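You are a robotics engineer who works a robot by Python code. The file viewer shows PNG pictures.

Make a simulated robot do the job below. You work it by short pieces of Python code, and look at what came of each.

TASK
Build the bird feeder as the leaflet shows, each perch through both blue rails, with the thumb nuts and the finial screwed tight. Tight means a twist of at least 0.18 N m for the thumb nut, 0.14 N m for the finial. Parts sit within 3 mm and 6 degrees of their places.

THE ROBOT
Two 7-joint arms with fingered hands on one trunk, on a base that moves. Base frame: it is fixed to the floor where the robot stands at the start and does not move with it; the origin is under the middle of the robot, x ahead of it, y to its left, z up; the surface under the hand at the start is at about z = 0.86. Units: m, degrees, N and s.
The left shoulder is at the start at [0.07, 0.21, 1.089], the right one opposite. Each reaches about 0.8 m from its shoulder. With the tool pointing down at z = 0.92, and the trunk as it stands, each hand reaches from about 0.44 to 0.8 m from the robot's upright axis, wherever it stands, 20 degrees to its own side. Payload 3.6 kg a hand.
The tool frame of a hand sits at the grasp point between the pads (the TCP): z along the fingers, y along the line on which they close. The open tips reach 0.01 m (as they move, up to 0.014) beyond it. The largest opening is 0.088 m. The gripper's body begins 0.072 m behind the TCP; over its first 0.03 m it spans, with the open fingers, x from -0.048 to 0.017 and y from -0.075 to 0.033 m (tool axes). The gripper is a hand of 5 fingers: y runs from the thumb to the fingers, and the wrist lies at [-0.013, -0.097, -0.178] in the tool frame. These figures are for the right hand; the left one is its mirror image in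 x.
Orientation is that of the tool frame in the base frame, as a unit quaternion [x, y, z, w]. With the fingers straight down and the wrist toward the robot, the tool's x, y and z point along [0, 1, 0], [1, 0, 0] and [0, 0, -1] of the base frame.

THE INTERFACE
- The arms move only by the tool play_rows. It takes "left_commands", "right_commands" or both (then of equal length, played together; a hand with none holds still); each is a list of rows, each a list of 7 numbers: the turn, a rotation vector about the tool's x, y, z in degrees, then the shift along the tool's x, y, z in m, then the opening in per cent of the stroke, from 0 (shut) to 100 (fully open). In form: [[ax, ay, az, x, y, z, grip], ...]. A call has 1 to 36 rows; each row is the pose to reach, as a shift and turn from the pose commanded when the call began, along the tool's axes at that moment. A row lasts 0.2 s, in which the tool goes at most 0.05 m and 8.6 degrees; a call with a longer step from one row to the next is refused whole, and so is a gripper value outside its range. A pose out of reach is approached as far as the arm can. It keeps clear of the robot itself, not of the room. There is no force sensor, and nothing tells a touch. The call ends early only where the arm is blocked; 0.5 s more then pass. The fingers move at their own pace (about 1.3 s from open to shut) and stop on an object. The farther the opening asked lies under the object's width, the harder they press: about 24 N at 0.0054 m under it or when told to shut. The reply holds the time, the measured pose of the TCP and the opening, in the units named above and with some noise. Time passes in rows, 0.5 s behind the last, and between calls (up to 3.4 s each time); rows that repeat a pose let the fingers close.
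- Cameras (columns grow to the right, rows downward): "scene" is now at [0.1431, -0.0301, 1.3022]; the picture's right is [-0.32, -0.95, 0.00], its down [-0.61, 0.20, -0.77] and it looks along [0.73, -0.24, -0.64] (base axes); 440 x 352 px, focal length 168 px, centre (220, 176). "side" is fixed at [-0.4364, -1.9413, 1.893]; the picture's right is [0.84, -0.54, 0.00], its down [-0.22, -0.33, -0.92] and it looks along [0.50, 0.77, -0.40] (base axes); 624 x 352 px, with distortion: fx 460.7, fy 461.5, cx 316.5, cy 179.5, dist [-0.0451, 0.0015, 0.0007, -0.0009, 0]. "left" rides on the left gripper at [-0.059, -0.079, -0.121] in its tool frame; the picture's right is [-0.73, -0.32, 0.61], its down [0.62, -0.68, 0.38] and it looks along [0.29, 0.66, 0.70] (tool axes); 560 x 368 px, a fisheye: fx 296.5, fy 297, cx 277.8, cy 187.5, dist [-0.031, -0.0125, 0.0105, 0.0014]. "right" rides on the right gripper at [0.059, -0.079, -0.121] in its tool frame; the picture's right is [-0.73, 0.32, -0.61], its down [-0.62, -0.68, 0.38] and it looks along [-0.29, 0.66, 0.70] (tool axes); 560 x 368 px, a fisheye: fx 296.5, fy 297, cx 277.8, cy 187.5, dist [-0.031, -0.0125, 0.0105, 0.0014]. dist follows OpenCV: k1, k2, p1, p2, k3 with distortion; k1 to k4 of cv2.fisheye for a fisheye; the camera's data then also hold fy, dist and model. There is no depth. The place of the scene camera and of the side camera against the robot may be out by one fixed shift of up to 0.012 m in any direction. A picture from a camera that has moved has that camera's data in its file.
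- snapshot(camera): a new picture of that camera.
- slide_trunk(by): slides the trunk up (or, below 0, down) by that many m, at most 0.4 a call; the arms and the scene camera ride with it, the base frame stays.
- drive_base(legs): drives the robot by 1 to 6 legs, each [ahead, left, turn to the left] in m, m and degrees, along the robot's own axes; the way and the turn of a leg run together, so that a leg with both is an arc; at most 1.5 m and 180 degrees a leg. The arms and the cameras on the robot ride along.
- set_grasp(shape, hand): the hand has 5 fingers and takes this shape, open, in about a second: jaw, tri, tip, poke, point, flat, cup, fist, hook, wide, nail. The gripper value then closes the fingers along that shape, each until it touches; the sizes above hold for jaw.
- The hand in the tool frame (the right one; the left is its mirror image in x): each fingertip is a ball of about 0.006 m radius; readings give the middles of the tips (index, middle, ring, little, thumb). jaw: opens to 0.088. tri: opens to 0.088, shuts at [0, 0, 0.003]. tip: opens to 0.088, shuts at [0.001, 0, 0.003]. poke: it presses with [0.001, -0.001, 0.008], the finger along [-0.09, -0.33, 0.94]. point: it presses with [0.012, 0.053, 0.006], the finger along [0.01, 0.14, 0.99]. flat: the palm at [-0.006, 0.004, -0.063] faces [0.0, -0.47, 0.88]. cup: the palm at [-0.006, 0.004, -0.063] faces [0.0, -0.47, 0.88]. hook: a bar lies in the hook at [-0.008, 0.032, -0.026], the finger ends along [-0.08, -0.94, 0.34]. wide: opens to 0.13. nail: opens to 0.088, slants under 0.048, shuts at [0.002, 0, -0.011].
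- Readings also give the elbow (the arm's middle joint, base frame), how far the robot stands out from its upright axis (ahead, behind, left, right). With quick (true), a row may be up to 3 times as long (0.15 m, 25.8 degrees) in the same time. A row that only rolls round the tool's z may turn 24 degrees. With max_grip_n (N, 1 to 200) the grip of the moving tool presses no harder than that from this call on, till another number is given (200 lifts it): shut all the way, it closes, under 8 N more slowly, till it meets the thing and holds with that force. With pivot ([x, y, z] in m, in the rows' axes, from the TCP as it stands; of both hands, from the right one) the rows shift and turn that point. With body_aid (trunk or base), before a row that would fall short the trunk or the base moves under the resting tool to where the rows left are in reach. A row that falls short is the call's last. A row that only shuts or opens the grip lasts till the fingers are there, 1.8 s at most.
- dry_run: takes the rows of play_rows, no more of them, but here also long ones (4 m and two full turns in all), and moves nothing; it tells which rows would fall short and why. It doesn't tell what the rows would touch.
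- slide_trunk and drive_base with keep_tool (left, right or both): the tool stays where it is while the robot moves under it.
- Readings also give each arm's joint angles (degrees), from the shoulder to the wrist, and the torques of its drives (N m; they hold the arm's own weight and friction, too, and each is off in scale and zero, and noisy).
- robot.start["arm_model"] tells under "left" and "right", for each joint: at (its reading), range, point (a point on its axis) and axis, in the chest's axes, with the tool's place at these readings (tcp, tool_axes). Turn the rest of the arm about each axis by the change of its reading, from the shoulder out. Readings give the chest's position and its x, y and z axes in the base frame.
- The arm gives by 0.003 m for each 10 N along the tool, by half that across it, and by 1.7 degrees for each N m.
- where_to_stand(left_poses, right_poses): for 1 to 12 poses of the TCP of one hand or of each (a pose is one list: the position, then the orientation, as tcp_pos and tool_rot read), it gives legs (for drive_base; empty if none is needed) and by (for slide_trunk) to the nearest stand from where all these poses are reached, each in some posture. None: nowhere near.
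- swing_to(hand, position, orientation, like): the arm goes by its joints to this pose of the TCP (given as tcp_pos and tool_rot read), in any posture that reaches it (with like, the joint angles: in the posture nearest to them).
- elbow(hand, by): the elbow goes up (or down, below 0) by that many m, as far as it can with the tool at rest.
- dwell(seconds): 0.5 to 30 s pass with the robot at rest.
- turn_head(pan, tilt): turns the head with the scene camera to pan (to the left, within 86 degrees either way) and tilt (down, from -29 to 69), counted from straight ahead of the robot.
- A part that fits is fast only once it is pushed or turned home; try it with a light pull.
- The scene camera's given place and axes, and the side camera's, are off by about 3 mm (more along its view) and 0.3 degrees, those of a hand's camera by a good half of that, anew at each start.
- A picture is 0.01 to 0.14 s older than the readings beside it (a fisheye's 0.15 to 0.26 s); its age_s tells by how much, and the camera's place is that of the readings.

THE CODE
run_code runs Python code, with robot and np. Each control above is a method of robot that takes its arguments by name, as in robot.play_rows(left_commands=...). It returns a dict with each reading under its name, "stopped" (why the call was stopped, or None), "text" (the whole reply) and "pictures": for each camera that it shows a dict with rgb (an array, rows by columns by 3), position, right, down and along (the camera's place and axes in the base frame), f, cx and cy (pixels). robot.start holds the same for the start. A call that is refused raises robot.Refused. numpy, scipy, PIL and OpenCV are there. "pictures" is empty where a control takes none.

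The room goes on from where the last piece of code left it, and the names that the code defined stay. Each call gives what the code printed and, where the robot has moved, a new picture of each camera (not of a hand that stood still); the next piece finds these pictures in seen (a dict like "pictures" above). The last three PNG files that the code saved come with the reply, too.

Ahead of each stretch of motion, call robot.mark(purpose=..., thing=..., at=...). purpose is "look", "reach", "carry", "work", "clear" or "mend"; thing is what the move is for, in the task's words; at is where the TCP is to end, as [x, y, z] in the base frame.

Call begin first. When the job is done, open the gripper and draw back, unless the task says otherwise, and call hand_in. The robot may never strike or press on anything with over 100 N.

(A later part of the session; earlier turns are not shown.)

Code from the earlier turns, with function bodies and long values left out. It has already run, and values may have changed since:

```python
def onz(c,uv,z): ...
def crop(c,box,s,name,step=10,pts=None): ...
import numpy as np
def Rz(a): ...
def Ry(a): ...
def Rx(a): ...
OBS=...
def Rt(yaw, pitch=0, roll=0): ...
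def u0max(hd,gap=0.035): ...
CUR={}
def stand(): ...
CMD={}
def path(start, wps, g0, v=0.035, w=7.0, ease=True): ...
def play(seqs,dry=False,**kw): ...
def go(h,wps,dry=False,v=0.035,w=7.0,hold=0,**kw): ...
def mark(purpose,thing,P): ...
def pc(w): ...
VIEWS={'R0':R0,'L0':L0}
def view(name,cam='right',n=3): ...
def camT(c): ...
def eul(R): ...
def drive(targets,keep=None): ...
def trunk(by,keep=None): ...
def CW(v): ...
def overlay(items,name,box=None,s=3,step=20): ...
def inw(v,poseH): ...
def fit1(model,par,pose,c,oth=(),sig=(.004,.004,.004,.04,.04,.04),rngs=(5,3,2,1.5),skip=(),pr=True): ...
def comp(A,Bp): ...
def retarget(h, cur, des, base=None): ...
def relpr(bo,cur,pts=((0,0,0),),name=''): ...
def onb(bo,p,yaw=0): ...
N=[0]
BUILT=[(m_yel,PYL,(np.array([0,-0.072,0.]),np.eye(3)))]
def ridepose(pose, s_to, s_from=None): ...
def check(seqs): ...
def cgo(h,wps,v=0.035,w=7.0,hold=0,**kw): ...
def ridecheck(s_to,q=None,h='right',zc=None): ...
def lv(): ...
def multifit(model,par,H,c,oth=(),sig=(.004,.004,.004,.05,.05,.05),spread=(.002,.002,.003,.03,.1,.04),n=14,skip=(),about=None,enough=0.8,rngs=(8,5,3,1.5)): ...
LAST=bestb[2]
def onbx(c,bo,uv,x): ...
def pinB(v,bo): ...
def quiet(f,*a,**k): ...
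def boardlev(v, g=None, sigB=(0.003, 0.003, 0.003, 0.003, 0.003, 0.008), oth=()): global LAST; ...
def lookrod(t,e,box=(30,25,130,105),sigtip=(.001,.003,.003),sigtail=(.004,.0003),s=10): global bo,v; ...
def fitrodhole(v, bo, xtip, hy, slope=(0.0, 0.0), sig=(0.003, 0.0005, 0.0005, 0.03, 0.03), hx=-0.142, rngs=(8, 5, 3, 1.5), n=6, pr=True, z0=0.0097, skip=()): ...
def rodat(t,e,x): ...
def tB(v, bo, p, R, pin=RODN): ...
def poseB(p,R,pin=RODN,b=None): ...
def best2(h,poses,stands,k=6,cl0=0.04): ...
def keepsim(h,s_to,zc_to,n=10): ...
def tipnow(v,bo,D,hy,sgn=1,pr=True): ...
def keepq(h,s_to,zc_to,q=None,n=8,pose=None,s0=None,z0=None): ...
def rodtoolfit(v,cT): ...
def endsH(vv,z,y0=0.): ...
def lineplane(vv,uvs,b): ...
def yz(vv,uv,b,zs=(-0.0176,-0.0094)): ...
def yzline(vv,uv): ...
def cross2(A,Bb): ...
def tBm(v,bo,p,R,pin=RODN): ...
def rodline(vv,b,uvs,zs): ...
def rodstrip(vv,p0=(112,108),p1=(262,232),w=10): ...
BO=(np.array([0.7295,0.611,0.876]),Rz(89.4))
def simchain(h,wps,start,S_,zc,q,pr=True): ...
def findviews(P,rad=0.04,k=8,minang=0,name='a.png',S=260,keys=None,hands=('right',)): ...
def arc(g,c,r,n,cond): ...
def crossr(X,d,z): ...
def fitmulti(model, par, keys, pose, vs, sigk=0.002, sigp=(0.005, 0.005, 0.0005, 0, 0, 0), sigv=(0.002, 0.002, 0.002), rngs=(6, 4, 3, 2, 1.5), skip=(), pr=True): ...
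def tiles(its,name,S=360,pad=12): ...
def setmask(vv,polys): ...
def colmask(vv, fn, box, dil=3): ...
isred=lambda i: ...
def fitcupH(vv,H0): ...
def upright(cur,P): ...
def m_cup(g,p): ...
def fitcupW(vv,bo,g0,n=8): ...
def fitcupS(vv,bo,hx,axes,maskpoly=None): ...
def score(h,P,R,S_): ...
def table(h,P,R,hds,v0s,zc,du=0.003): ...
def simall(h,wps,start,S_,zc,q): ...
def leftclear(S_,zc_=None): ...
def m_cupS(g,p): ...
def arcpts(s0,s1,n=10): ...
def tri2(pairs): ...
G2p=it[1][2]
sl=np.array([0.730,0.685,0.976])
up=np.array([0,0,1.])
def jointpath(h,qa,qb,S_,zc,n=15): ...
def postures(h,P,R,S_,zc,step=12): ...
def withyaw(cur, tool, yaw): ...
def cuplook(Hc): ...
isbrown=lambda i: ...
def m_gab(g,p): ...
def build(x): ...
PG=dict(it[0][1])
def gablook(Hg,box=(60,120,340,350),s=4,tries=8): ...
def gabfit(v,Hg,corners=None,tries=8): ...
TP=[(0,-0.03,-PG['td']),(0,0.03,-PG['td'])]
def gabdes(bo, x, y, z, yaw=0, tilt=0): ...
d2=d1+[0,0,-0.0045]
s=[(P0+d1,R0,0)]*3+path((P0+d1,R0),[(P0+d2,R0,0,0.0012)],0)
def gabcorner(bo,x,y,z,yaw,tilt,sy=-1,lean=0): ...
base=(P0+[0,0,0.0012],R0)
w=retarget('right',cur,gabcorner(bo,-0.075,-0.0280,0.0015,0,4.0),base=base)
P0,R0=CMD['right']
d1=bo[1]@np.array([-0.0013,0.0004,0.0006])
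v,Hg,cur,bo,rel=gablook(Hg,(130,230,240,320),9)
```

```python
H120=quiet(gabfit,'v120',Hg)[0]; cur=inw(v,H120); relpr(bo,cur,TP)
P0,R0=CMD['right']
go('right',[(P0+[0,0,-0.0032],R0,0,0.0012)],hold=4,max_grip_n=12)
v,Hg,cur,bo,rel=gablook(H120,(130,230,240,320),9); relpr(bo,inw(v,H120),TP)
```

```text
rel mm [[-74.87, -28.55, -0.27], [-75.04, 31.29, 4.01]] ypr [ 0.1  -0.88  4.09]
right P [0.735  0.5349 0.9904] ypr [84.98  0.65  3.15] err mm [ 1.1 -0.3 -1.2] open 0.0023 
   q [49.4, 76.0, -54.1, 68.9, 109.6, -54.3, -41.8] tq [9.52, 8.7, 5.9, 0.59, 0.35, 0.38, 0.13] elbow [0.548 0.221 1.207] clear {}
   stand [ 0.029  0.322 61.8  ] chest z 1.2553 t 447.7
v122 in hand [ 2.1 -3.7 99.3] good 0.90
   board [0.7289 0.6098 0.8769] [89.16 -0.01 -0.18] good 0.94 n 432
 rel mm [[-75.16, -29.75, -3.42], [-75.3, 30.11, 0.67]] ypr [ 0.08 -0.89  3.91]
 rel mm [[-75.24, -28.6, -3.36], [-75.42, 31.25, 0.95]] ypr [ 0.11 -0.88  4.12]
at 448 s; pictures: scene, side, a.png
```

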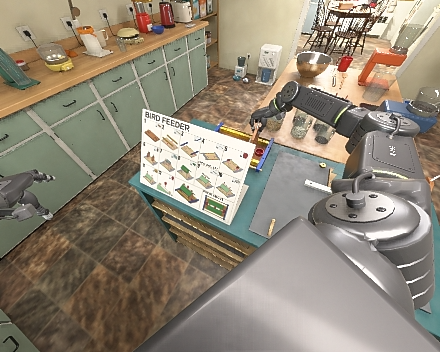

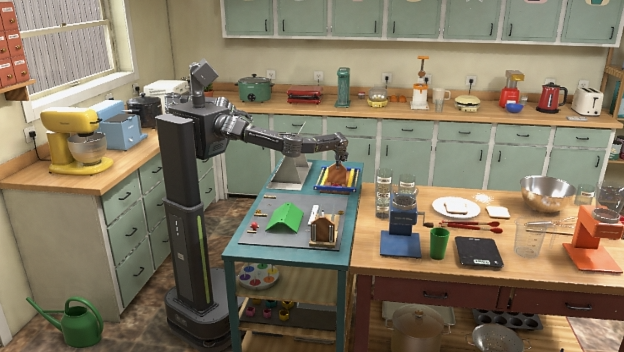

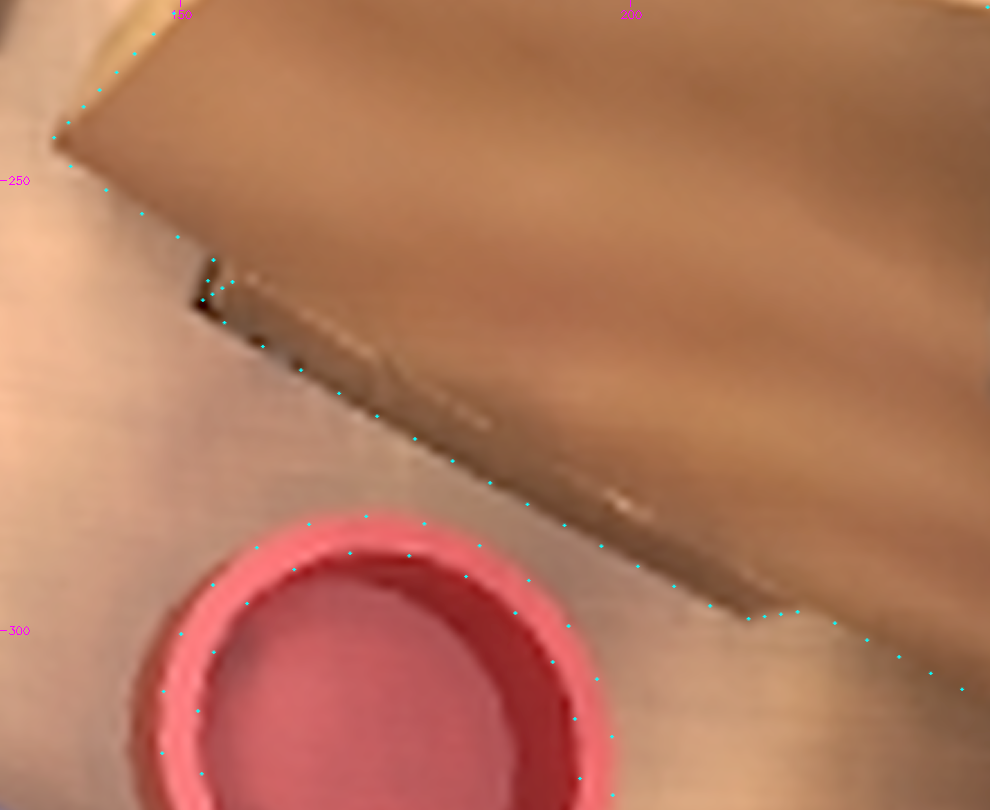

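```python
wa=retarget('right',cur,gabcorner(bo,-0.0751,-0.0301,-0.0045,0,2.0,lean=-0.6))
wb=retarget('right',cur,gabcorner(bo,-0.0751,-0.0300,-0.006,0,0.3,lean=-0.4))
wc=retarget('right',cur,gabcorner(bo,-0.0751,-0.0300,-0.0162,0,0.0,lean=-0.3))
go('right',[(wa[0],wa[1],0),(wb[0],wb[1],0),(wc[0],wc[1],0,0.0025)],v=0.003,w=1,hold=4,max_grip_n=12)
PG['ten']=0
v,Hg,cur,bo,rel=gablook(Hg,(110,170,320,330),5)
```

```text
right P [0.7277 0.5362 0.9752] ypr [85.04  0.27 -0.63] err mm [ 1.6 -0.5 -1.7] open 0.0027 
   q [46.9, 77.7, -55.5, 74.5, 106.0, -48.2, -38.7] tq [9.41, 8.34, 5.84, 0.57, 0.31, 0.4, 0.11] elbow [0.546 0.212 1.208] clear {}
   stand [ 0.029  0.322 61.8  ] chest z 1.2553 t 450.8
v123 in hand [  1.1  -3.8 100. ] good 0.89
   board [0.7275 0.6092 0.8754] [89.22 -0.01 -0.18] good 0.98 n 428
 rel mm [[-75.19, -30.23, -16.48], [-75.29, 29.77, -16.73]] ypr [ 0.09  0.08 -0.24]
at 451 s; pictures: scene, right, side, a.png
```

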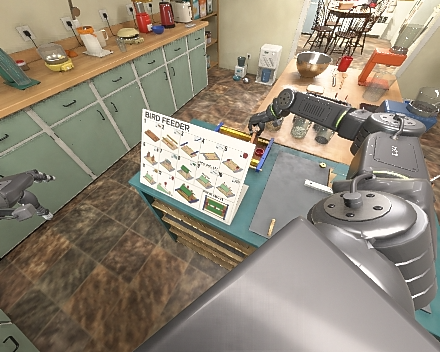

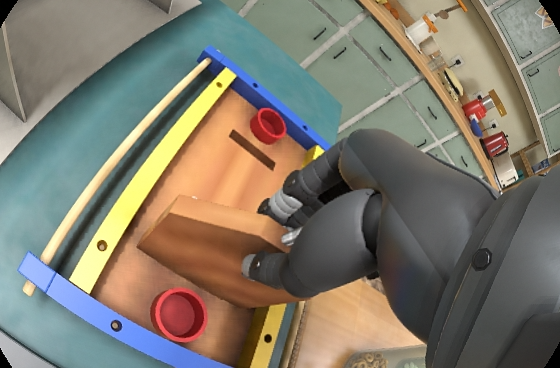

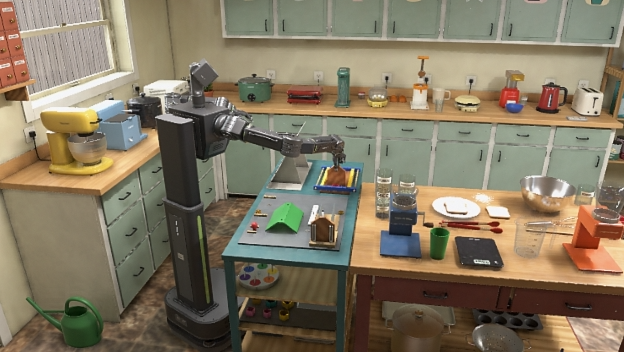

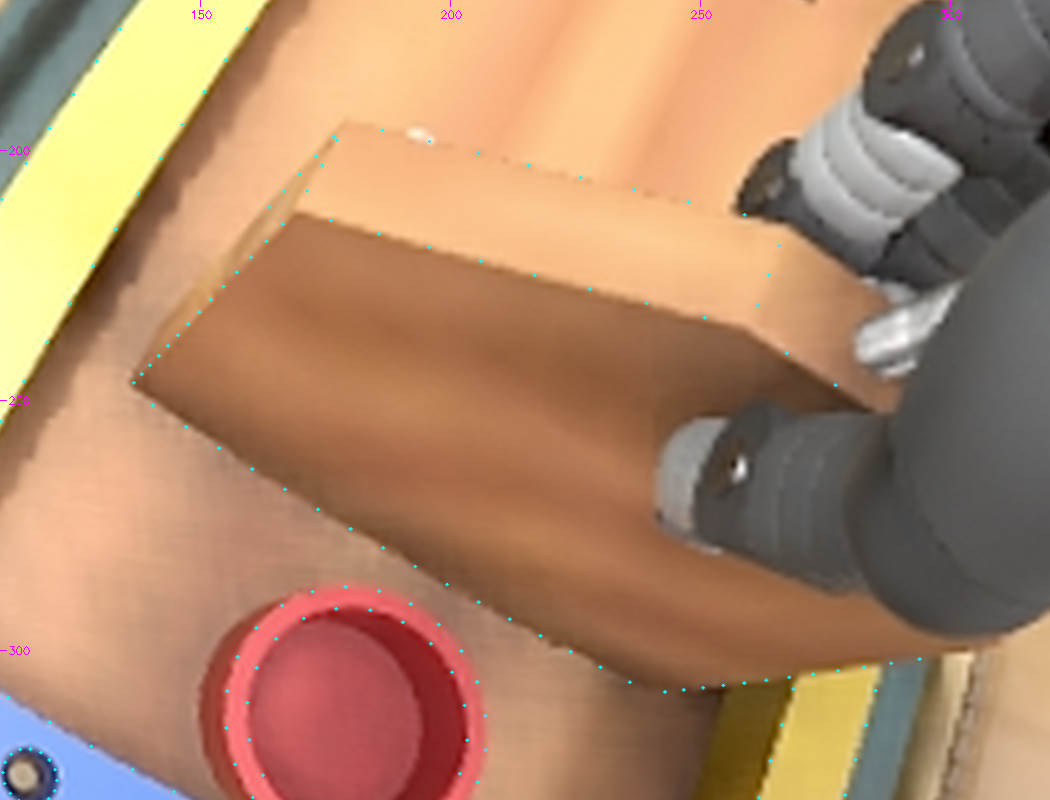

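```python
P0,R0=CMD['right']
mark('work','gable',P0-up*0.004)
go('right',[(P0-up*0.004,R0,0,0.0015)],hold=4,max_grip_n=12)
v,Hg2,cur,bo,rel=gablook(Hg,(110,170,320,330),4)
```

```text
right P [0.7283 0.5376 0.9749] ypr [84.89  0.   -0.87] err mm [2.2 1.  2. ] open 0.0027 
   q [47.1, 77.2, -55.5, 74.0, 105.4, -48.4, -38.6] tq [6.86, 7.7, 4.14, 0.16, 0.05, 0.09, 0.13] elbow [0.549 0.216 1.208] clear {}
   stand [ 0.029  0.322 61.8  ] chest z 1.2554 t 452.9
v124 in hand [ 2.5 -3.3 99.4] good 0.88
   board [0.73   0.6094 0.8758] [89.21 -0.07 -0.16] good 0.97 n 430
 rel mm [[-74.67, -29.79, -17.31], [-75.32, 30.2, -16.81]] ypr [0.62 0.02 0.48]
at 453 s; pictures: scene, side, a.png
```

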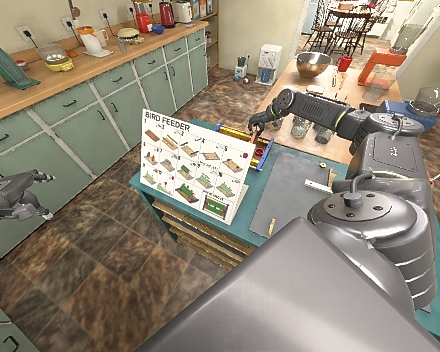

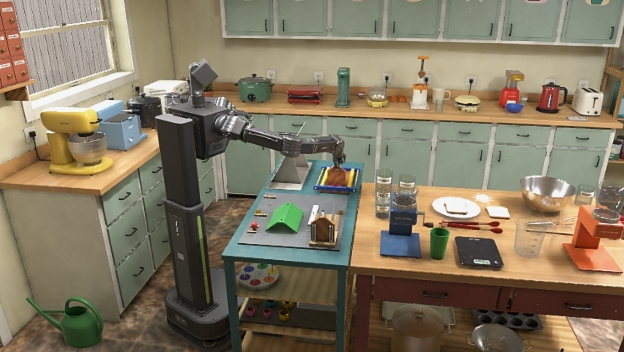

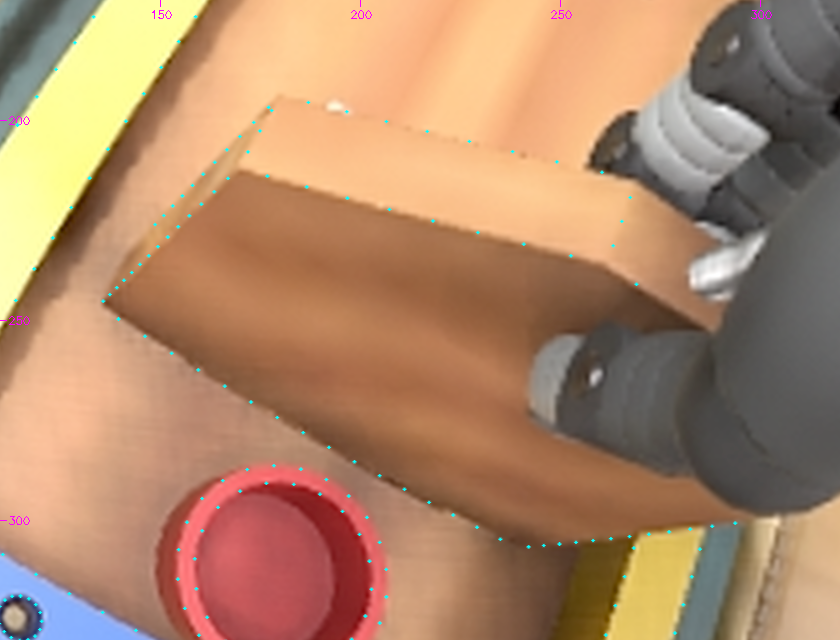

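```python
q=np.array(CUR['right_joint angles']); S=stand(); zc=CUR['chest position'][2]; P0,R0=CMD['right']
g2=np.array([0.733,-0.069,0.982])
wA=[(P0+up*0.075,R0,0),(np.array([0.729,0.44,1.06]),Rt(65,0),0),(np.array([0.73,0.24,1.06]),Rt(-10,0),0),(np.array([0.735,0.0,1.06]),Rt(-78,0),0),(g2+up*0.062,Rt(-89,0),0),(g2,Rt(-89,0),0),(g2+up*0.04,Rt(-89,0),0)]
qA=simchain('right',wA,CMD['right'],S,zc,q)
res=[]
for hd in (62,70,80):
  for v0 in (0.45,0.52,0.6,0.66):
    for pre in ((0.72,-0.04,-89),(0.66,0.0,-100),(0.66,0.05,-100)):
      S_=(u0max(hd)-0.003,v0,hd); pp=(np.array([pre[0],pre[1],1.08]),Rt(pre[2],0))
      q1,m1,c1,e1=simall('right',[(g2+up*0.098,Rt(-89,0)),pp],wA[-1][:2],S,zc,qA)
      if m1<0: continue
      st=ridepose(pp,S,S_)
      w3=[(np.array([0.73,0.45,1.17]),Rt(-90,0)),(sl+[0,-0.04,0.18],Rt(-90,0)),(sl+up*0.06,Rt(-90.7,0)),(sl,Rt(-90.7,0))]
      w3=[(np.array([0.62,0.5,1.09]),Rt(-90,0)),(np.array([0.62,0.66,1.07]),Rt(-90,0)),(sl+up*0.06,Rt(-90.7,0)),(sl,Rt(-90.7,0))] if 0 else w3
      q3,m3,c3,e3=simall('right',w3,st,S_,zc,q1)
      res.append((round(min(min(m1,m3)/15,min(c1,c3)/0.04),2),np.round(S_,3),pre,round(m1),round(m3),round(c3,3),st[0].round(2),q3.round(0)))
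res.sort(key=lambda x:-x[0])
for r in res[:8]: print(*r)
```

```text
[0.726 0.537 1.048] [85.  0. -1.] [ 55.  79. -53.  76. 102. -58. -33.] [23, 0.129, 'leaf', 0.0]
     [0.729 0.44  1.06 ] [65.  0.  0.] [ 47. 100. -58.  92. 105. -43. -14.] [28, 0.134, 'leaf', 0.0]
     [0.73 0.24 1.06] [-10.   0.   0.] [ 39. 125. -71. 111.  64. -46.  85.] [22, 0.143, 'leaf', 0.0001]
     [0.735 0.    1.06 ] [-78.   0.   0.] [ 40. 124. -85.  80.  85. -65. 107.] [16, 0.155, 'gables', 0.0]
     [ 0.733 -0.069  1.044] [-89.   0.   0.] [ 44. 119. -95.  64.  92. -64. 103.] [17, 0.133, 'gables', 0.0001]
     [ 0.733 -0.069  0.982] [-89.   0.   0.] [  47.  112. -105.   61.   94.  -57.  107.] [20, 0.071, 'gables', 0.0]
     [ 0.733 -0.069  1.022] [-89.   0.   0.] [ 45. 116. -98.  63.  92. -62. 105.] [19, 0.111, 'gables', 0.0001]
0.07 [ 0.034  0.66  62.   ] (0.72, -0.04, -89) 11 1 0.134 [0.73 0.3  1.08] [-54. 135. -15.  77. 128. -66. 143.]
0.07 [ 0.034  0.66  62.   ] (0.66, 0.0, -100) 5 1 0.134 [0.67 0.34 1.08] [-54. 135. -15.  77. 128. -66. 143.]
0.07 [ 0.034  0.66  62.   ] (0.66, 0.05, -100) 1 1 0.134 [0.67 0.39 1.08] [-54. 135. -15.  77. 128. -66. 143.]
0.07 [ 0.044  0.6   70.   ] (0.72, -0.04, -89) 11 1 0.137 [0.78 0.34 1.08] [-51. 133. -19.  77. 131. -66. 145.]
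0.07 [ 0.044  0.6   70.   ] (0.66, 0.0, -100) 5 1 0.137 [0.71 0.37 1.08] [-51. 133. -19.  77. 131. -66. 145.]
0.07 [ 0.044  0.6   70.   ] (0.66, 0.05, -100) 1 1 0.137 [0.71 0.42 1.08] [-51. 133. -19.  77. 131. -66. 145.]
0.07 [ 0.044  0.66  70.   ] (0.72, -0.04, -89) 11 1 0.141 [0.78 0.4  1.08] [-37. 123. -26.  84. 116. -68. 149.]
0.07 [ 0.044  0.66  70.   ] (0.66, 0.0, -100) 5 1 0.141 [0.71 0.43 1.08] [-37. 123. -26.  84. 116. -68. 149.]
at 453 s; pictures: none, as the robot has not moved
```

```python
OBS['feeder']=([0.68,0.52,0.8],[0.78,0.55,1.03])
res=[]
# option 1: hand turned -90, round the near side of the standing gable
for hd in (62,70,80):
  for v0 in (0.5,0.58,0.66):
      S_=(u0max(hd)-0.003,v0,hd); pp=(np.array([0.70,-0.03,1.08]),Rt(-89,0))
      q1,m1,c1,e1=simall('right',[(g2+up*0.098,Rt(-89,0)),pp],wA[-1][:2],S,zc,qA); st=ridepose(pp,S,S_)
      for ym in (-30,-60):
        w3=[(np.array([0.64,0.45,1.06]),Rt(ym,0)),(np.array([0.63,0.6,1.05]),Rt(ym,0)),(np.array([0.68,0.68,1.04]),Rt(-80,0)),(sl+up*0.05,Rt(-90.7,0)),(sl,Rt(-90.7,0))]
        q3,m3,c3,e3=simall('right',w3,st,S_,zc,q1)
        res.append((round(min(min(m1,m3)/15,min(c1,c3)/0.04),2),'o1',np.round(S_,3),ym,round(m1),round(m3),round(c3,3),st[0].round(2),q3.round(0)))
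res.sort(key=lambda x:-x[0])
for r in res[:5]: print(*r)
res=[]
for hd in (62,72):
 for va in (-0.02,0.05,0.12):
  Sa=(u0max(hd)-0.003,va,hd); lift=(P0+up*0.075,R0)
  q0_,m0,c0,e0=simall('right',[lift,(np.array([0.72,0.45,1.06]),Rt(88,0))],CMD['right'],S,zc,q); st=ridepose((np.array([0.72,0.45,1.06]),Rt(88,0)),S,Sa)
  top_=(np.array([0.72,0.05,1.10]),Rt(90,0))
  q1,m1,c1,e1=simall('right',[(g2+up*0.07,Rt(91,0)),(g2,Rt(91,0)),(g2+up*0.098,Rt(91,0)),top_],st,Sa,zc,q0_)
  if m1<0: continue
  for hd2 in (62,72,80):
   for vb in (0.35,0.42,0.5):
    Sb=(u0max(hd2)-0.003,vb,hd2); st2=ridepose(top_,Sa,Sb)
    for nm,w3 in (('over',[(np.array([0.73,0.48,1.16]),Rt(90,0)),(np.array([0.73,0.6,1.16]),Rt(90,0)),(sl+up*0.07,Rt(89.3,0)),(sl,Rt(89.3,0))]),):
        q3,m3,c3,e3=simall('right',w3,st2,Sb,zc,q1)
        res.append((round(min(min(m1,m3)/15,min(c1,c3)/0.04),2),nm,np.round(Sa,3),np.round(Sb,3),round(m1),round(m3),round(c1,3),round(c3,3),st[0].round(2),st2[0].round(2),q1.round(0),q3.round(0)))
res.sort(key=lambda x:-x[0])
for r in res[:8]: print(*r)
```

```text
0.07 o1 [ 0.034  0.58  62.   ] -30 12 1 0.049 [0.71 0.23 1.08] [-64. 139.   0.  65. 129. -76. 145.]
0.07 o1 [ 0.034  0.58  62.   ] -60 12 1 0.062 [0.71 0.23 1.08] [-64. 139.   0.  65. 129. -76. 145.]
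0.07 o1 [ 0.034  0.66  62.   ] -30 12 1 0.049 [0.71 0.31 1.08] [-52. 125.  -3.  77. 113. -75. 149.]
0.07 o1 [ 0.034  0.66  62.   ] -60 12 1 0.062 [0.71 0.31 1.08] [-52. 125.  -3.  77. 113. -75. 149.]
0.07 o1 [ 0.044  0.58  70.   ] -60 12 1 0.062 [0.76 0.33 1.08] [-52. 126.  -7.  74. 119. -75. 150.]
0.58 over [ 0.034 -0.02  62.   ] [ 0.034  0.5   62.   ] 9 10 0.078 0.053 [0.72 0.11 1.06] [0.72 0.57 1.1 ] [ 42. 106. -53.  84. 133. -58. -57.] [ 26.  75. -28.  72. 104. -57. -46.]
0.58 over [ 0.034 -0.02  62.   ] [ 0.047  0.42  72.   ] 9 17 0.078 0.062 [0.72 0.11 1.06] [0.71 0.61 1.1 ] [ 42. 106. -53.  84. 133. -58. -57.] [ 18.  84. -31.  74. 113. -47. -43.]
0.58 over [ 0.034 -0.02  62.   ] [ 0.047  0.5   72.   ] 9 11 0.078 0.062 [0.72 0.11 1.06] [0.71 0.69 1.1 ] [ 42. 106. -53.  84. 133. -58. -57.] [ 35.  99. -66.  81. 141. -37. -62.]
0.58 over [ 0.034 -0.02  62.   ] [ 0.061  0.35  80.   ] 9 18 0.078 0.062 [0.72 0.11 1.06] [0.69 0.63 1.1 ] [ 42. 106. -53.  84. 133. -58. -57.] [ 17.  89. -35.  72. 119. -41. -41.]
0.58 over [ 0.034 -0.02  62.   ] [ 0.061  0.42  80.   ] 9 12 0.078 0.062 [0.72 0.11 1.06] [0.69 0.7  1.1 ] [ 42. 106. -53.  84. 133. -58. -57.] [ 35. 101. -68.  81. 142. -33. -58.]
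0.46 over [ 0.047 -0.02  72.   ] [ 0.034  0.5   62.   ] 7 11 0.078 0.037 [0.7  0.23 1.06] [0.71 0.45 1.1 ] [ 47. 123. -72.  89. 150. -53. -70.] [ 19.  70. -13.  72.  95. -63. -45.]
0.46 over [ 0.047 -0.02  72.   ] [ 0.047  0.42  72.   ] 7 14 0.078 0.062 [0.7  0.23 1.06] [0.72 0.49 1.1 ] [ 47. 123. -72.  89. 150. -53. -70.] [  7.  80. -13.  74. 106. -51. -41.]
0.46 over [ 0.047 -0.02  72.   ] [ 0.047  0.5   72.   ] 7 11 0.078 0.062 [0.7  0.23 1.06] [0.72 0.57 1.1 ] [ 47. 123. -72.  89. 150. -53. -70.] [ 30. 100. -61.  81. 143. -37. -64.]
at 453 s; pictures: none, as the robot has not moved
```

```python
cs=camT(robot.start['pictures']['side']); print('watering can',onz(cs,np.array([80,340.]),0).round(2),onz(cs,np.array([105,335.]),0).round(2))
res=[]
for hd in (52,62):
 for va in (-0.12,-0.06,0.0):
  Sa=(u0max(hd)-0.003,va,hd); lift=(P0+up*0.075,R0); pre=(np.array([0.72,0.44,1.06]),Rt(88,0))
  q0_,m0,c0,e0=simall('right',[lift,pre],CMD['right'],S,zc,q); st=ridepose(pre,S,Sa)
  for zt in (1.16,):
   top_=(np.array([0.73,va+0.2,zt]),Rt(hd+25,0))
   q1,m1,c1,e1=simall('right',[(g2+up*0.07,Rt(91,0)),(g2,Rt(91,0)),(g2+up*0.098,Rt(91,0)),top_],st,Sa,zc,q0_)
   if m1<0: continue
   for hd2,vb in ((62,0.48),(70,0.42),(78,0.36)):
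    Sb=(u0max(hd2)-0.003,vb,hd2); st2=ridepose(top_,Sa,Sb)
    q3,m3,c3,e3=simall('right',[(sl+up*0.17,Rt(89.3,0)),(sl,Rt(89.3,0)),(sl+up*0.08,Rt(89.3,0))],st2,Sb,zc,q1)
    res.append((round(min(min(m1,m3)/15,min(c1,c3)/0.04),2),np.round(Sa,3),np.round(Sb,3),round(m1),round(m3),round(c1,3),round(c3,3),st[0].round(2),st2[0].round(2),q1.round(0),q3.round(0)))
res.sort(key=lambda x:-x[0])
for r in res[:10]: print(*r)
```

```text
watering can [-0.7   0.07  0.  ] [-0.58  0.13  0.  ]
0.16 [ 0.026 -0.12  52.   ] [ 0.034  0.48  62.   ] 2 3 0.078 0.062 [ 0.73 -0.12  1.06] [0.69 0.8  1.16] [ 75.  61. -49.  69.  86. -79. -21.] [ 53.  79. -49.  74. 105. -63. -40.]
0.16 [ 0.026 -0.12  52.   ] [ 0.044  0.42  70.   ] 2 3 0.078 0.062 [ 0.73 -0.12  1.06] [0.65 0.83 1.16] [ 75.  61. -49.  69.  86. -79. -21.] [ 52.  85. -52.  75. 108. -58. -37.]
0.16 [ 0.026 -0.12  52.   ] [ 0.057  0.36  78.   ] 2 3 0.078 0.062 [ 0.73 -0.12  1.06] [0.6  0.85 1.16] [ 75.  61. -49.  69.  86. -79. -21.] [ 52.  91. -57.  75. 111. -53. -34.]
0.13 [ 0.026 -0.06  52.   ] [ 0.034  0.48  62.   ] 2 2 0.078 0.06 [ 0.73 -0.06  1.06] [0.69 0.8  1.16] [ 75.  60. -48.  69.  85. -79. -21.] [ 52.  79. -48.  74. 105. -63. -40.]
0.13 [ 0.026 -0.06  52.   ] [ 0.044  0.42  70.   ] 2 3 0.078 0.061 [ 0.73 -0.06  1.06] [0.65 0.83 1.16] [ 75.  60. -48.  69.  85. -79. -21.] [ 50.  85. -50.  75. 108. -58. -37.]
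0.13 [ 0.026 -0.06  52.   ] [ 0.057  0.36  78.   ] 2 3 0.078 0.061 [ 0.73 -0.06  1.06] [0.6  0.85 1.16] [ 75.  60. -48.  69.  85. -79. -21.] [ 50.  91. -55.  75. 111. -53. -34.]
0.07 [ 0.026  0.    52.   ] [ 0.034  0.48  62.   ] 1 1 0.078 0.057 [ 0.73 -0.    1.06] [0.69 0.8  1.16] [ 73.  60. -45.  69.  84. -80. -21.] [ 50.  78. -44.  74. 104. -64. -40.]
0.07 [ 0.026  0.    52.   ] [ 0.044  0.42  70.   ] 1 2 0.078 0.058 [ 0.73 -0.    1.06] [0.65 0.83 1.16] [ 73.  60. -45.  69.  84. -80. -21.] [ 47.  85. -47.  75. 107. -58. -36.]
0.07 [ 0.026  0.    52.   ] [ 0.057  0.36  78.   ] 1 2 0.078 0.058 [ 0.73 -0.    1.06] [0.6  0.85 1.16] [ 73.  60. -45.  69.  84. -80. -21.] [ 47.  91. -52.  75. 112. -53. -34.]
0.07 [ 0.034 -0.12  62.   ] [ 0.034  0.48  62.   ] 1 2 0.078 0.062 [0.72 0.   1.06] [0.73 0.68 1.16] [ 63.  77. -39.  74.  96. -80. -31.] [ 49.  78. -43.  74. 103. -64. -40.]
at 453 s; pictures: none, as the robot has not moved
```

```python
res=[]
for dz in (0.05,0.09):
 z2=zc+dz
 for hd in (62,70):
  for va in (-0.08,-0.02,0.04):
   Sa=(u0max(hd)-0.003,va,hd); lift=(P0+up*0.075,R0); pre=(np.array([0.71,0.46,1.06]),Rt(85,0))
   q0_,m0,c0,e0=simall('right',[lift,pre],CMD['right'],S,zc,q); st=ridepose(pre,S,Sa); st=(st[0]+up*dz,st[1])
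   for rv in (0.08,0.16):
    top_=(np.array([0.72,va+rv,1.16]),Rt(85,0))
    q1,m1,c1,e1=simall('right',[(g2+up*0.07,Rt(91,0)),(g2,Rt(91,0)),(g2+up*0.098,Rt(91,0)),top_],st,Sa,z2,q0_)
    if m1<0: continue
    for hd2,vb in ((62,0.5),(70,0.44),(78,0.38)):
     Sb=(u0max(hd2)-0.003,vb,hd2); st2=ridepose(top_,Sa,Sb)
     q3,m3,c3,e3=simall('right',[(sl+up*0.18,Rt(89.3,0)),(sl,Rt(89.3,0)),(sl+up*0.08,Rt(89.3,0))],st2,Sb,z2,q1)
     res.append((round(min(min(m1,m3)/15,min(c1,c3)/0.04),2),round(z2,2),np.round(Sa,3),rv,np.round(Sb,3),round(m1),round(m3),round(c1,3),round(c3,3),st[0].round(2),st2[0].round(2),q1.round(0),q3.round(0)))
res.sort(key=lambda x:-x[0])
for r in res[:10]: print(*r)
```

```text
0.56 1.31 [ 0.034 -0.08  62.   ] 0.08 [ 0.034  0.5   62.   ] 8 9 0.078 0.062 [0.71 0.06 1.11] [0.72 0.58 1.16] [ 44. 106. -52.  87. 128. -57. -48.] [ 34.  79. -37.  74. 107. -57. -45.]
0.56 1.31 [ 0.034 -0.08  62.   ] 0.08 [ 0.044  0.44  70.   ] 8 16 0.078 0.062 [0.71 0.06 1.11] [0.71 0.61 1.16] [ 44. 106. -52.  87. 128. -57. -48.] [ 33.  87. -44.  76. 115. -49. -43.]
0.56 1.31 [ 0.034 -0.08  62.   ] 0.08 [ 0.057  0.38  78.   ] 8 23 0.078 0.062 [0.71 0.06 1.11] [0.69 0.65 1.16] [ 44. 106. -52.  87. 128. -57. -48.] [ 36.  93. -53.  76. 121. -43. -41.]
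0.56 1.31 [ 0.034 -0.08  62.   ] 0.16 [ 0.034  0.5   62.   ] 8 10 0.078 0.062 [0.71 0.06 1.11] [0.72 0.66 1.16] [ 46.  90. -41.  83. 109. -64. -33.] [ 38.  80. -42.  74. 109. -56. -45.]
0.56 1.31 [ 0.034 -0.08  62.   ] 0.16 [ 0.044  0.44  70.   ] 8 16 0.078 0.062 [0.71 0.06 1.11] [0.7  0.69 1.16] [ 46.  90. -41.  83. 109. -64. -33.] [ 38.  87. -49.  76. 115. -49. -43.]
0.56 1.31 [ 0.034 -0.08  62.   ] 0.16 [ 0.057  0.38  78.   ] 8 20 0.078 0.062 [0.71 0.06 1.11] [0.67 0.72 1.16] [ 46.  90. -41.  83. 109. -64. -33.] [ 40.  93. -57.  76. 121. -43. -41.]
0.11 1.31 [ 0.044 -0.08  70.   ] 0.08 [ 0.034  0.5   62.   ] 2 3 0.078 0.048 [0.7  0.15 1.11] [0.71 0.49 1.16] [ 45. 121. -66.  91. 145. -50. -60.] [ 21.  72. -14.  74.  96. -65. -43.]
0.11 1.31 [ 0.044 -0.08  70.   ] 0.08 [ 0.044  0.44  70.   ] 2 15 0.078 0.062 [0.7  0.15 1.11] [0.72 0.52 1.16] [ 45. 121. -66.  91. 145. -50. -60.] [ 11.  84. -18.  76. 110. -53. -41.]
0.11 1.31 [ 0.044 -0.08  70.   ] 0.08 [ 0.057  0.38  78.   ] 2 23 0.078 0.062 [0.7  0.15 1.11] [0.72 0.55 1.16] [ 45. 121. -66.  91. 145. -50. -60.] [ 20.  94. -39.  76. 124. -42. -43.]
0.11 1.31 [ 0.044 -0.08  70.   ] 0.16 [ 0.034  0.5   62.   ] 2 3 0.078 0.051 [0.7  0.15 1.11] [0.73 0.56 1.16] [ 36. 112. -51.  89. 134. -48. -45.] [ 22.  73. -15.  74.  97. -64. -43.]
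at 453 s; pictures: none, as the robot has not moved
```

```python
dz=0.04; z2=zc+dz; Sa=(0.034,-0.06,62); Sb=(0.047,0.42,72)
pre=(np.array([0.72,0.45,1.06]),Rt(88,0))
q0_=simchain('right',[(P0+up*0.075,R0,0),(*pre,0)],CMD['right'],S,zc,q); st=ridepose(pre,S,Sa); st=(st[0]+up*dz,st[1]); print(st[0].round(3))
top_=(np.array([0.725,0.05,1.16]),Rt(82,0))
q1=simchain('right',[(g2+up*0.07,Rt(91,0),0),(g2,Rt(91,0),0),(g2+up*0.098,Rt(91,0),0),(*top_,0)],st,Sa,z2,q0_)
st2=ridepose(top_,Sa,Sb); print(st2[0].round(3))
q3=simchain('right',[(sl+up*0.18,Rt(89.3,0),0),(sl,Rt(89.3,0),0),(sl+up*0.08,Rt(89.3,0),0)],st2,Sb,z2,q1)
g_=pc(0.032); Pr=P0+up*0.003+[0.0,0,0]
s=[(Pr,R0,0),(Pr,R0,g_)]+[(Pr,R0,g_)]*4+path((Pr,R0),[(Pr+up*0.02,R0,g_,0.008),(Pr+up*0.075,R0,g_,0.02)],g_)
s+=[s[-1]]*3
mark('clear','gable',s[-1][0]); assert check({'right':s}); play({'right':s},max_grip_n=12)
N[0]+=1; v=lv(); view(v,'right',4); bo=boardlev(v,oth=[(m_gab,PG,onb(BO,(-0.075,0,0)))])
gR=fit1(m_gab,PG,onb(bo,(-0.075,0,-0.001)),CW(v),sig=(.001,.001,.002,.02,.02,.02)); relpr(bo,gR,[(0,0,0),(0,0,0.15)])
overlay(LAST+[(m_gab,PG,gR,CW(v),[])],'a.png',(60,120,340,368),4,50)
```

```text
[0.726 0.537 1.048] [85.  0. -1.] [ 55.  79. -53.  76. 102. -58. -33.] [23, 0.079, 'feeder', 0.0]
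     [0.72 0.45 1.06] [88.  0.  0.] [ 48.  94. -55.  82. 120. -56. -47.] [24, 0.129, 'feeder', 0.0]
[0.724 0.07  1.1  ]
     [ 0.733 -0.069  1.052] [91.  0.  0.] [ 48. 106. -77.  77. 149. -54. -82.] [15, 0.146, 'gables', 0.0]
     [ 0.733 -0.069  0.982] [91.  0.  0.] [ 49. 100. -88.  72. 157. -48. -92.] [7, 0.078, 'gables', 0.0]
     [ 0.733 -0.069  1.08 ] [91.  0.  0.] [ 49. 108. -74.  78. 146. -57. -79.] [12, 0.11, 'gables', 0.0]
     [0.725 0.05  1.16 ] [82.  0.  0.] [ 39. 102. -43.  86. 122. -57. -39.] [23, 0.175, 'grinder', 0.0001]
[0.708 0.648 1.16 ]
     [0.73  0.685 1.156] [89.  0.  0.] [ 38.  89. -30.  77. 107. -66. -33.] [15, 0.144, 'leaf', 0.0001]
     [0.73  0.685 0.976] [89.  0.  0.] [ 25.  81. -42.  70. 116. -43. -48.] [22, 0.062, 'feeder', 0.0]
     [0.73  0.685 1.056] [89.  0.  0.] [ 30.  88. -39.  76. 114. -50. -41.] [31, 0.094, 'feeder', 0.0]
right P [0.7277 0.5362 1.0497] ypr [84.89 -0.15 -0.81] err mm [ 1.5 -0.4 -1.2] open 0.0323 
   q [53.6, 80.1, -51.5, 77.9, 101.9, -58.4, -32.6] tq [8.8, 7.47, 5.63, 0.29, 0.29, 0.42, 0.11] elbow [0.548 0.207 1.224] clear {'feeder': 0.119}
   stand [ 0.029  0.322 61.8  ] chest z 1.2572 t 457.4
   board [0.7281 0.609  0.876 ] [89.31 -0.1  -0.16] good 0.97 n 486
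   fit n/med px: [(103, 0.25)]
   sd mm [0.25 0.22 0.71] deg [0.13 0.17 0.16]
 rel mm [[-74.89, -0.03, -1.8], [-74.7, -1.4, 148.19]] ypr [0.56 0.07 0.52]
at 457 s; pictures: scene, right, side, a.png
```

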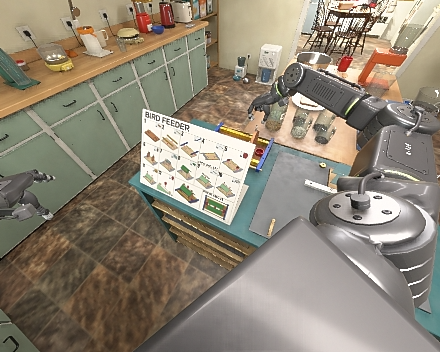

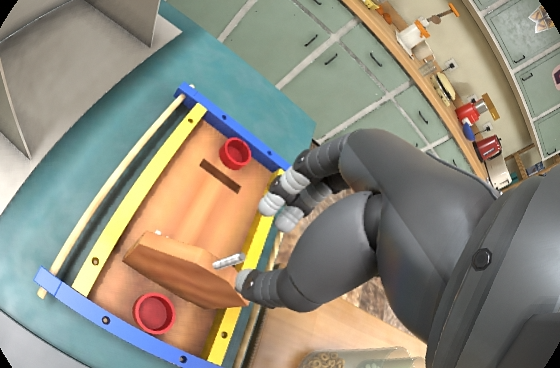

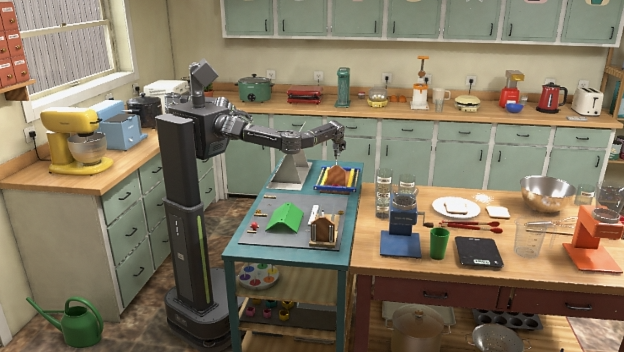

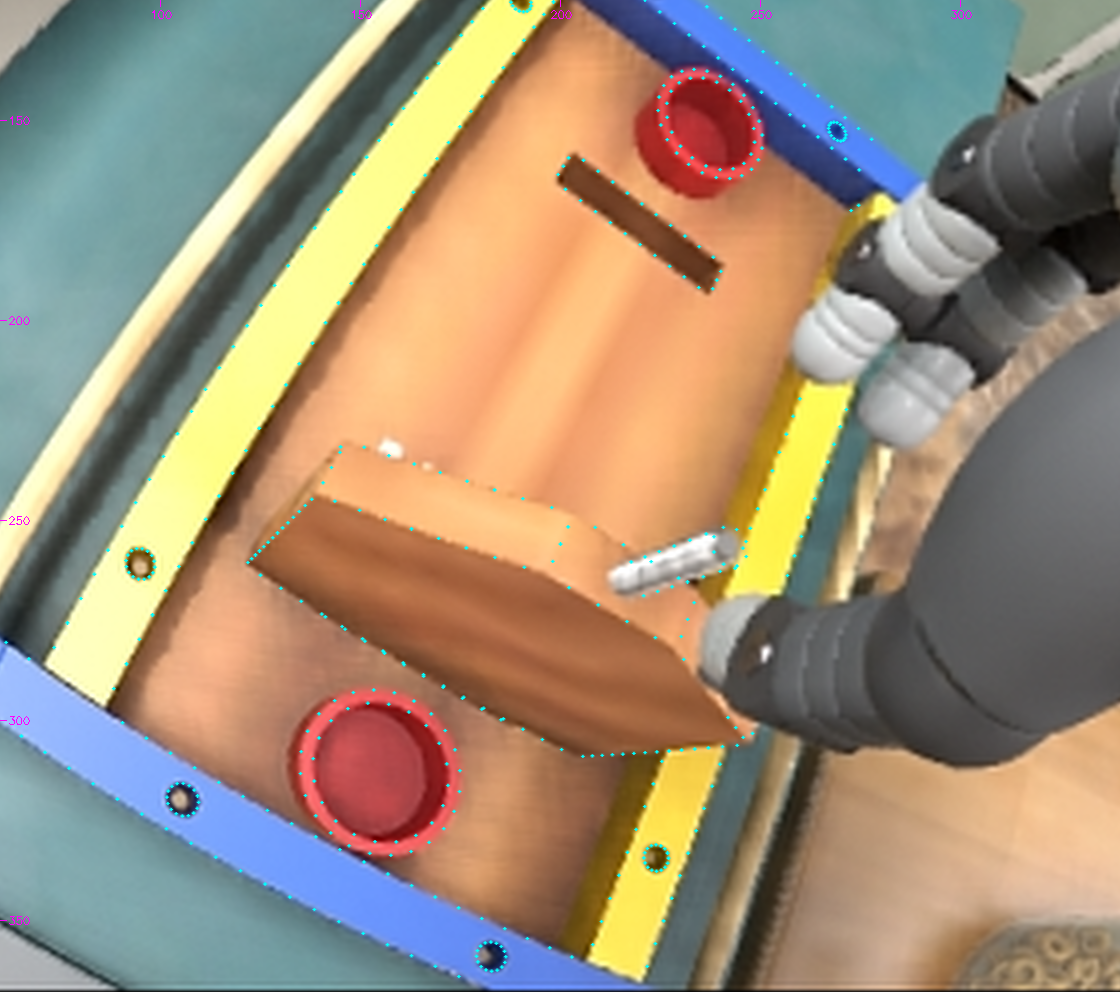

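```python
BUILT.append((m_gab,dict(PG),(np.array([-0.075,0,-0.001]),np.eye(3))))
Sa=(0.029,-0.08,61)
mark('reach','second gable',g2)
trunk(0.04); print(ridecheck(Sa))
drive([Sa])
N[0]+=1; v=lv(); view(v,'right',3)
q=np.array(CUR['right_joint angles']); S=stand(); zc=CUR['chest position'][2]
wps=[(g2+[0,0.03,0.085],Rt(89,0),g_),(g2+up*0.062,Rt(91,0),g_,0.015)]
simchain('right',wps+[(g2,Rt(91,0),0)],CMD['right'],S,zc,q); r=go('right',wps+[(g2,Rt(91,0),g_)],dry=True)
crop(VIEWS[v],(0,0,560,368),2,'a.png',50)
```

```text
right P [0.7269 0.5368 1.0894] ypr [84.89 -0.15 -0.81] err mm [0. 0. 0.] open 0.0323 
   q [55.8, 80.4, -54.6, 77.9, 102.6, -57.6, -32.8] tq [9.05, 6.34, 6.23, 0.82, 0.22, 0.29, 0.12] elbow [0.546 0.206 1.27 ] clear {}
   stand [ 0.029  0.322 61.8  ] chest z 1.2978 t 458.5
{'leaf': 0.151, 'jars': 0.23, 'grinder': 0.188, 'gables': 0.186, 'panes': 0.235, 'table': 0.312, 'feeder': 0.159}
left P [0.1356 0.4738 1.1338] ypr [46.27 15.13  0.16] err mm [0. 0. 0.] open 0.0878 
   q [91.0, 61.8, -94.1, 124.9, 43.4, -56.2, 63.6] tq [12.14, -1.26, 7.68, -0.47, -0.34, 0.49, 0.07] elbow [-0.266  0.36   1.295] clear {}
right P [0.7282 0.1302 1.0892] ypr [84.38  0.   -0.87] err mm [0. 0. 0.] open 0.0323 
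   q [55.8, 80.6, -54.6, 78.0, 102.7, -57.6, -32.7] tq [9.21, 6.65, 5.58, 0.6, 0.2, 0.34, 0.1] elbow [ 0.544 -0.198  1.267] clear {}
   stand [ 0.032 -0.071 61.6  ] chest z 1.2959 t 461.5
     [ 0.733 -0.039  1.067] [89.  0.  0.] [ 46. 103. -69.  79. 141. -52. -71.] [23, 0.156, 'gables', 0.0]
     [ 0.733 -0.069  1.044] [91.  0.  0.] [ 47. 104. -76.  76. 148. -53. -81.] [16, 0.138, 'gables', 0.0]
     [ 0.733 -0.069  0.982] [91.  0.  0.] [ 47.  98. -85.  72. 155. -48. -90.] [9, 0.078, 'gables', 0.0]
every row is in reach
right fingertips at the last pose, as now bent (base frame): [[0.515, -0.513, 0.979], [0.526, -0.522, 0.979], [0.518, -0.553, 1.028], [0.525, -0.559, 1.034], [0.491, -0.552, 0.979]]
at 461 s; pictures: scene, right, left, side, a.png
```

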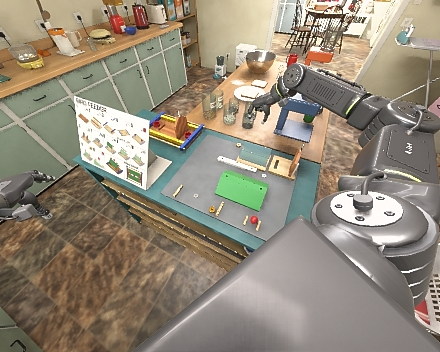

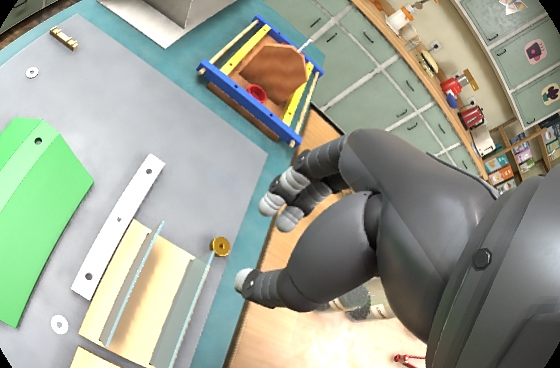

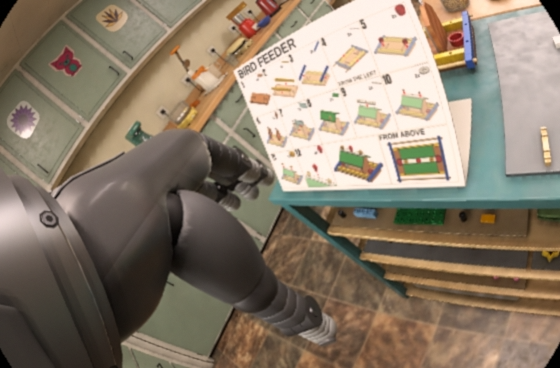

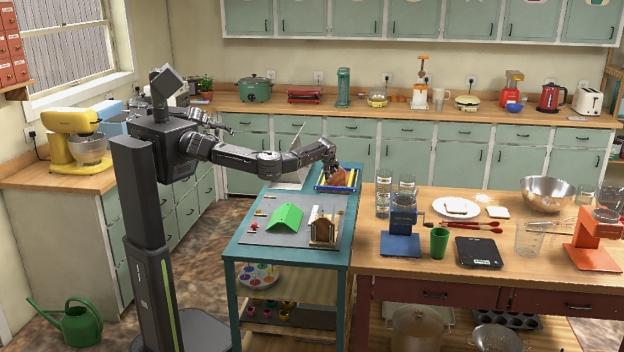

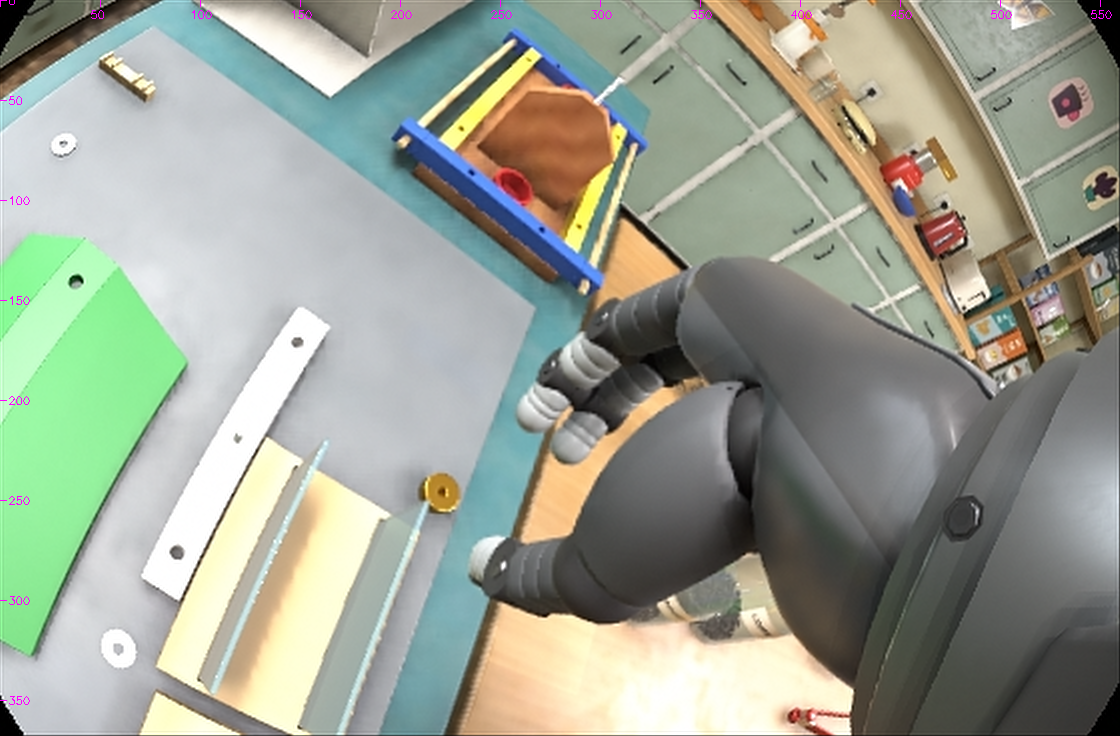

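```python
cgo('right',wps,v=0.03,w=6,hold=4,max_grip_n=12)
N[0]+=1; v=lv(); view(v,'right',4)
G2n,gd=multifit(m_gab,PG,G2p,CW(v),sig=(.004,.004,.003,.01,.01,.02),spread=(.002,.002,.001,.0,.0,.01),enough=0.8,n=8,rngs=(6,4,2,1.5)); print(G2n[0].round(4),eul(G2n[1]).round(2),gd)
overlay([(m_gab,PG,G2n,CW(v),[])],'a.png',(100,190,290,340),6,10)
```

```text
right P [ 0.7325 -0.0682  1.0464] ypr [90.7   0.15 -0.07] err mm [-0.5  0.8  2.4] open 0.0323 
   q [48.6, 103.9, -76.2, 76.8, 146.5, -52.7, -79.9] tq [2.45, 9.03, 5.06, -1.83, 0.34, 0.11, 0.12] elbow [ 0.503 -0.287  1.33 ] clear {}
   stand [ 0.032 -0.071 61.7  ] chest z 1.2959 t 464.5
[ 0.7311 -0.07    0.8819] [-88.74  -0.52  -0.55] 0.7938144329896907
at 465 s; pictures: scene, right, side, a.png
```

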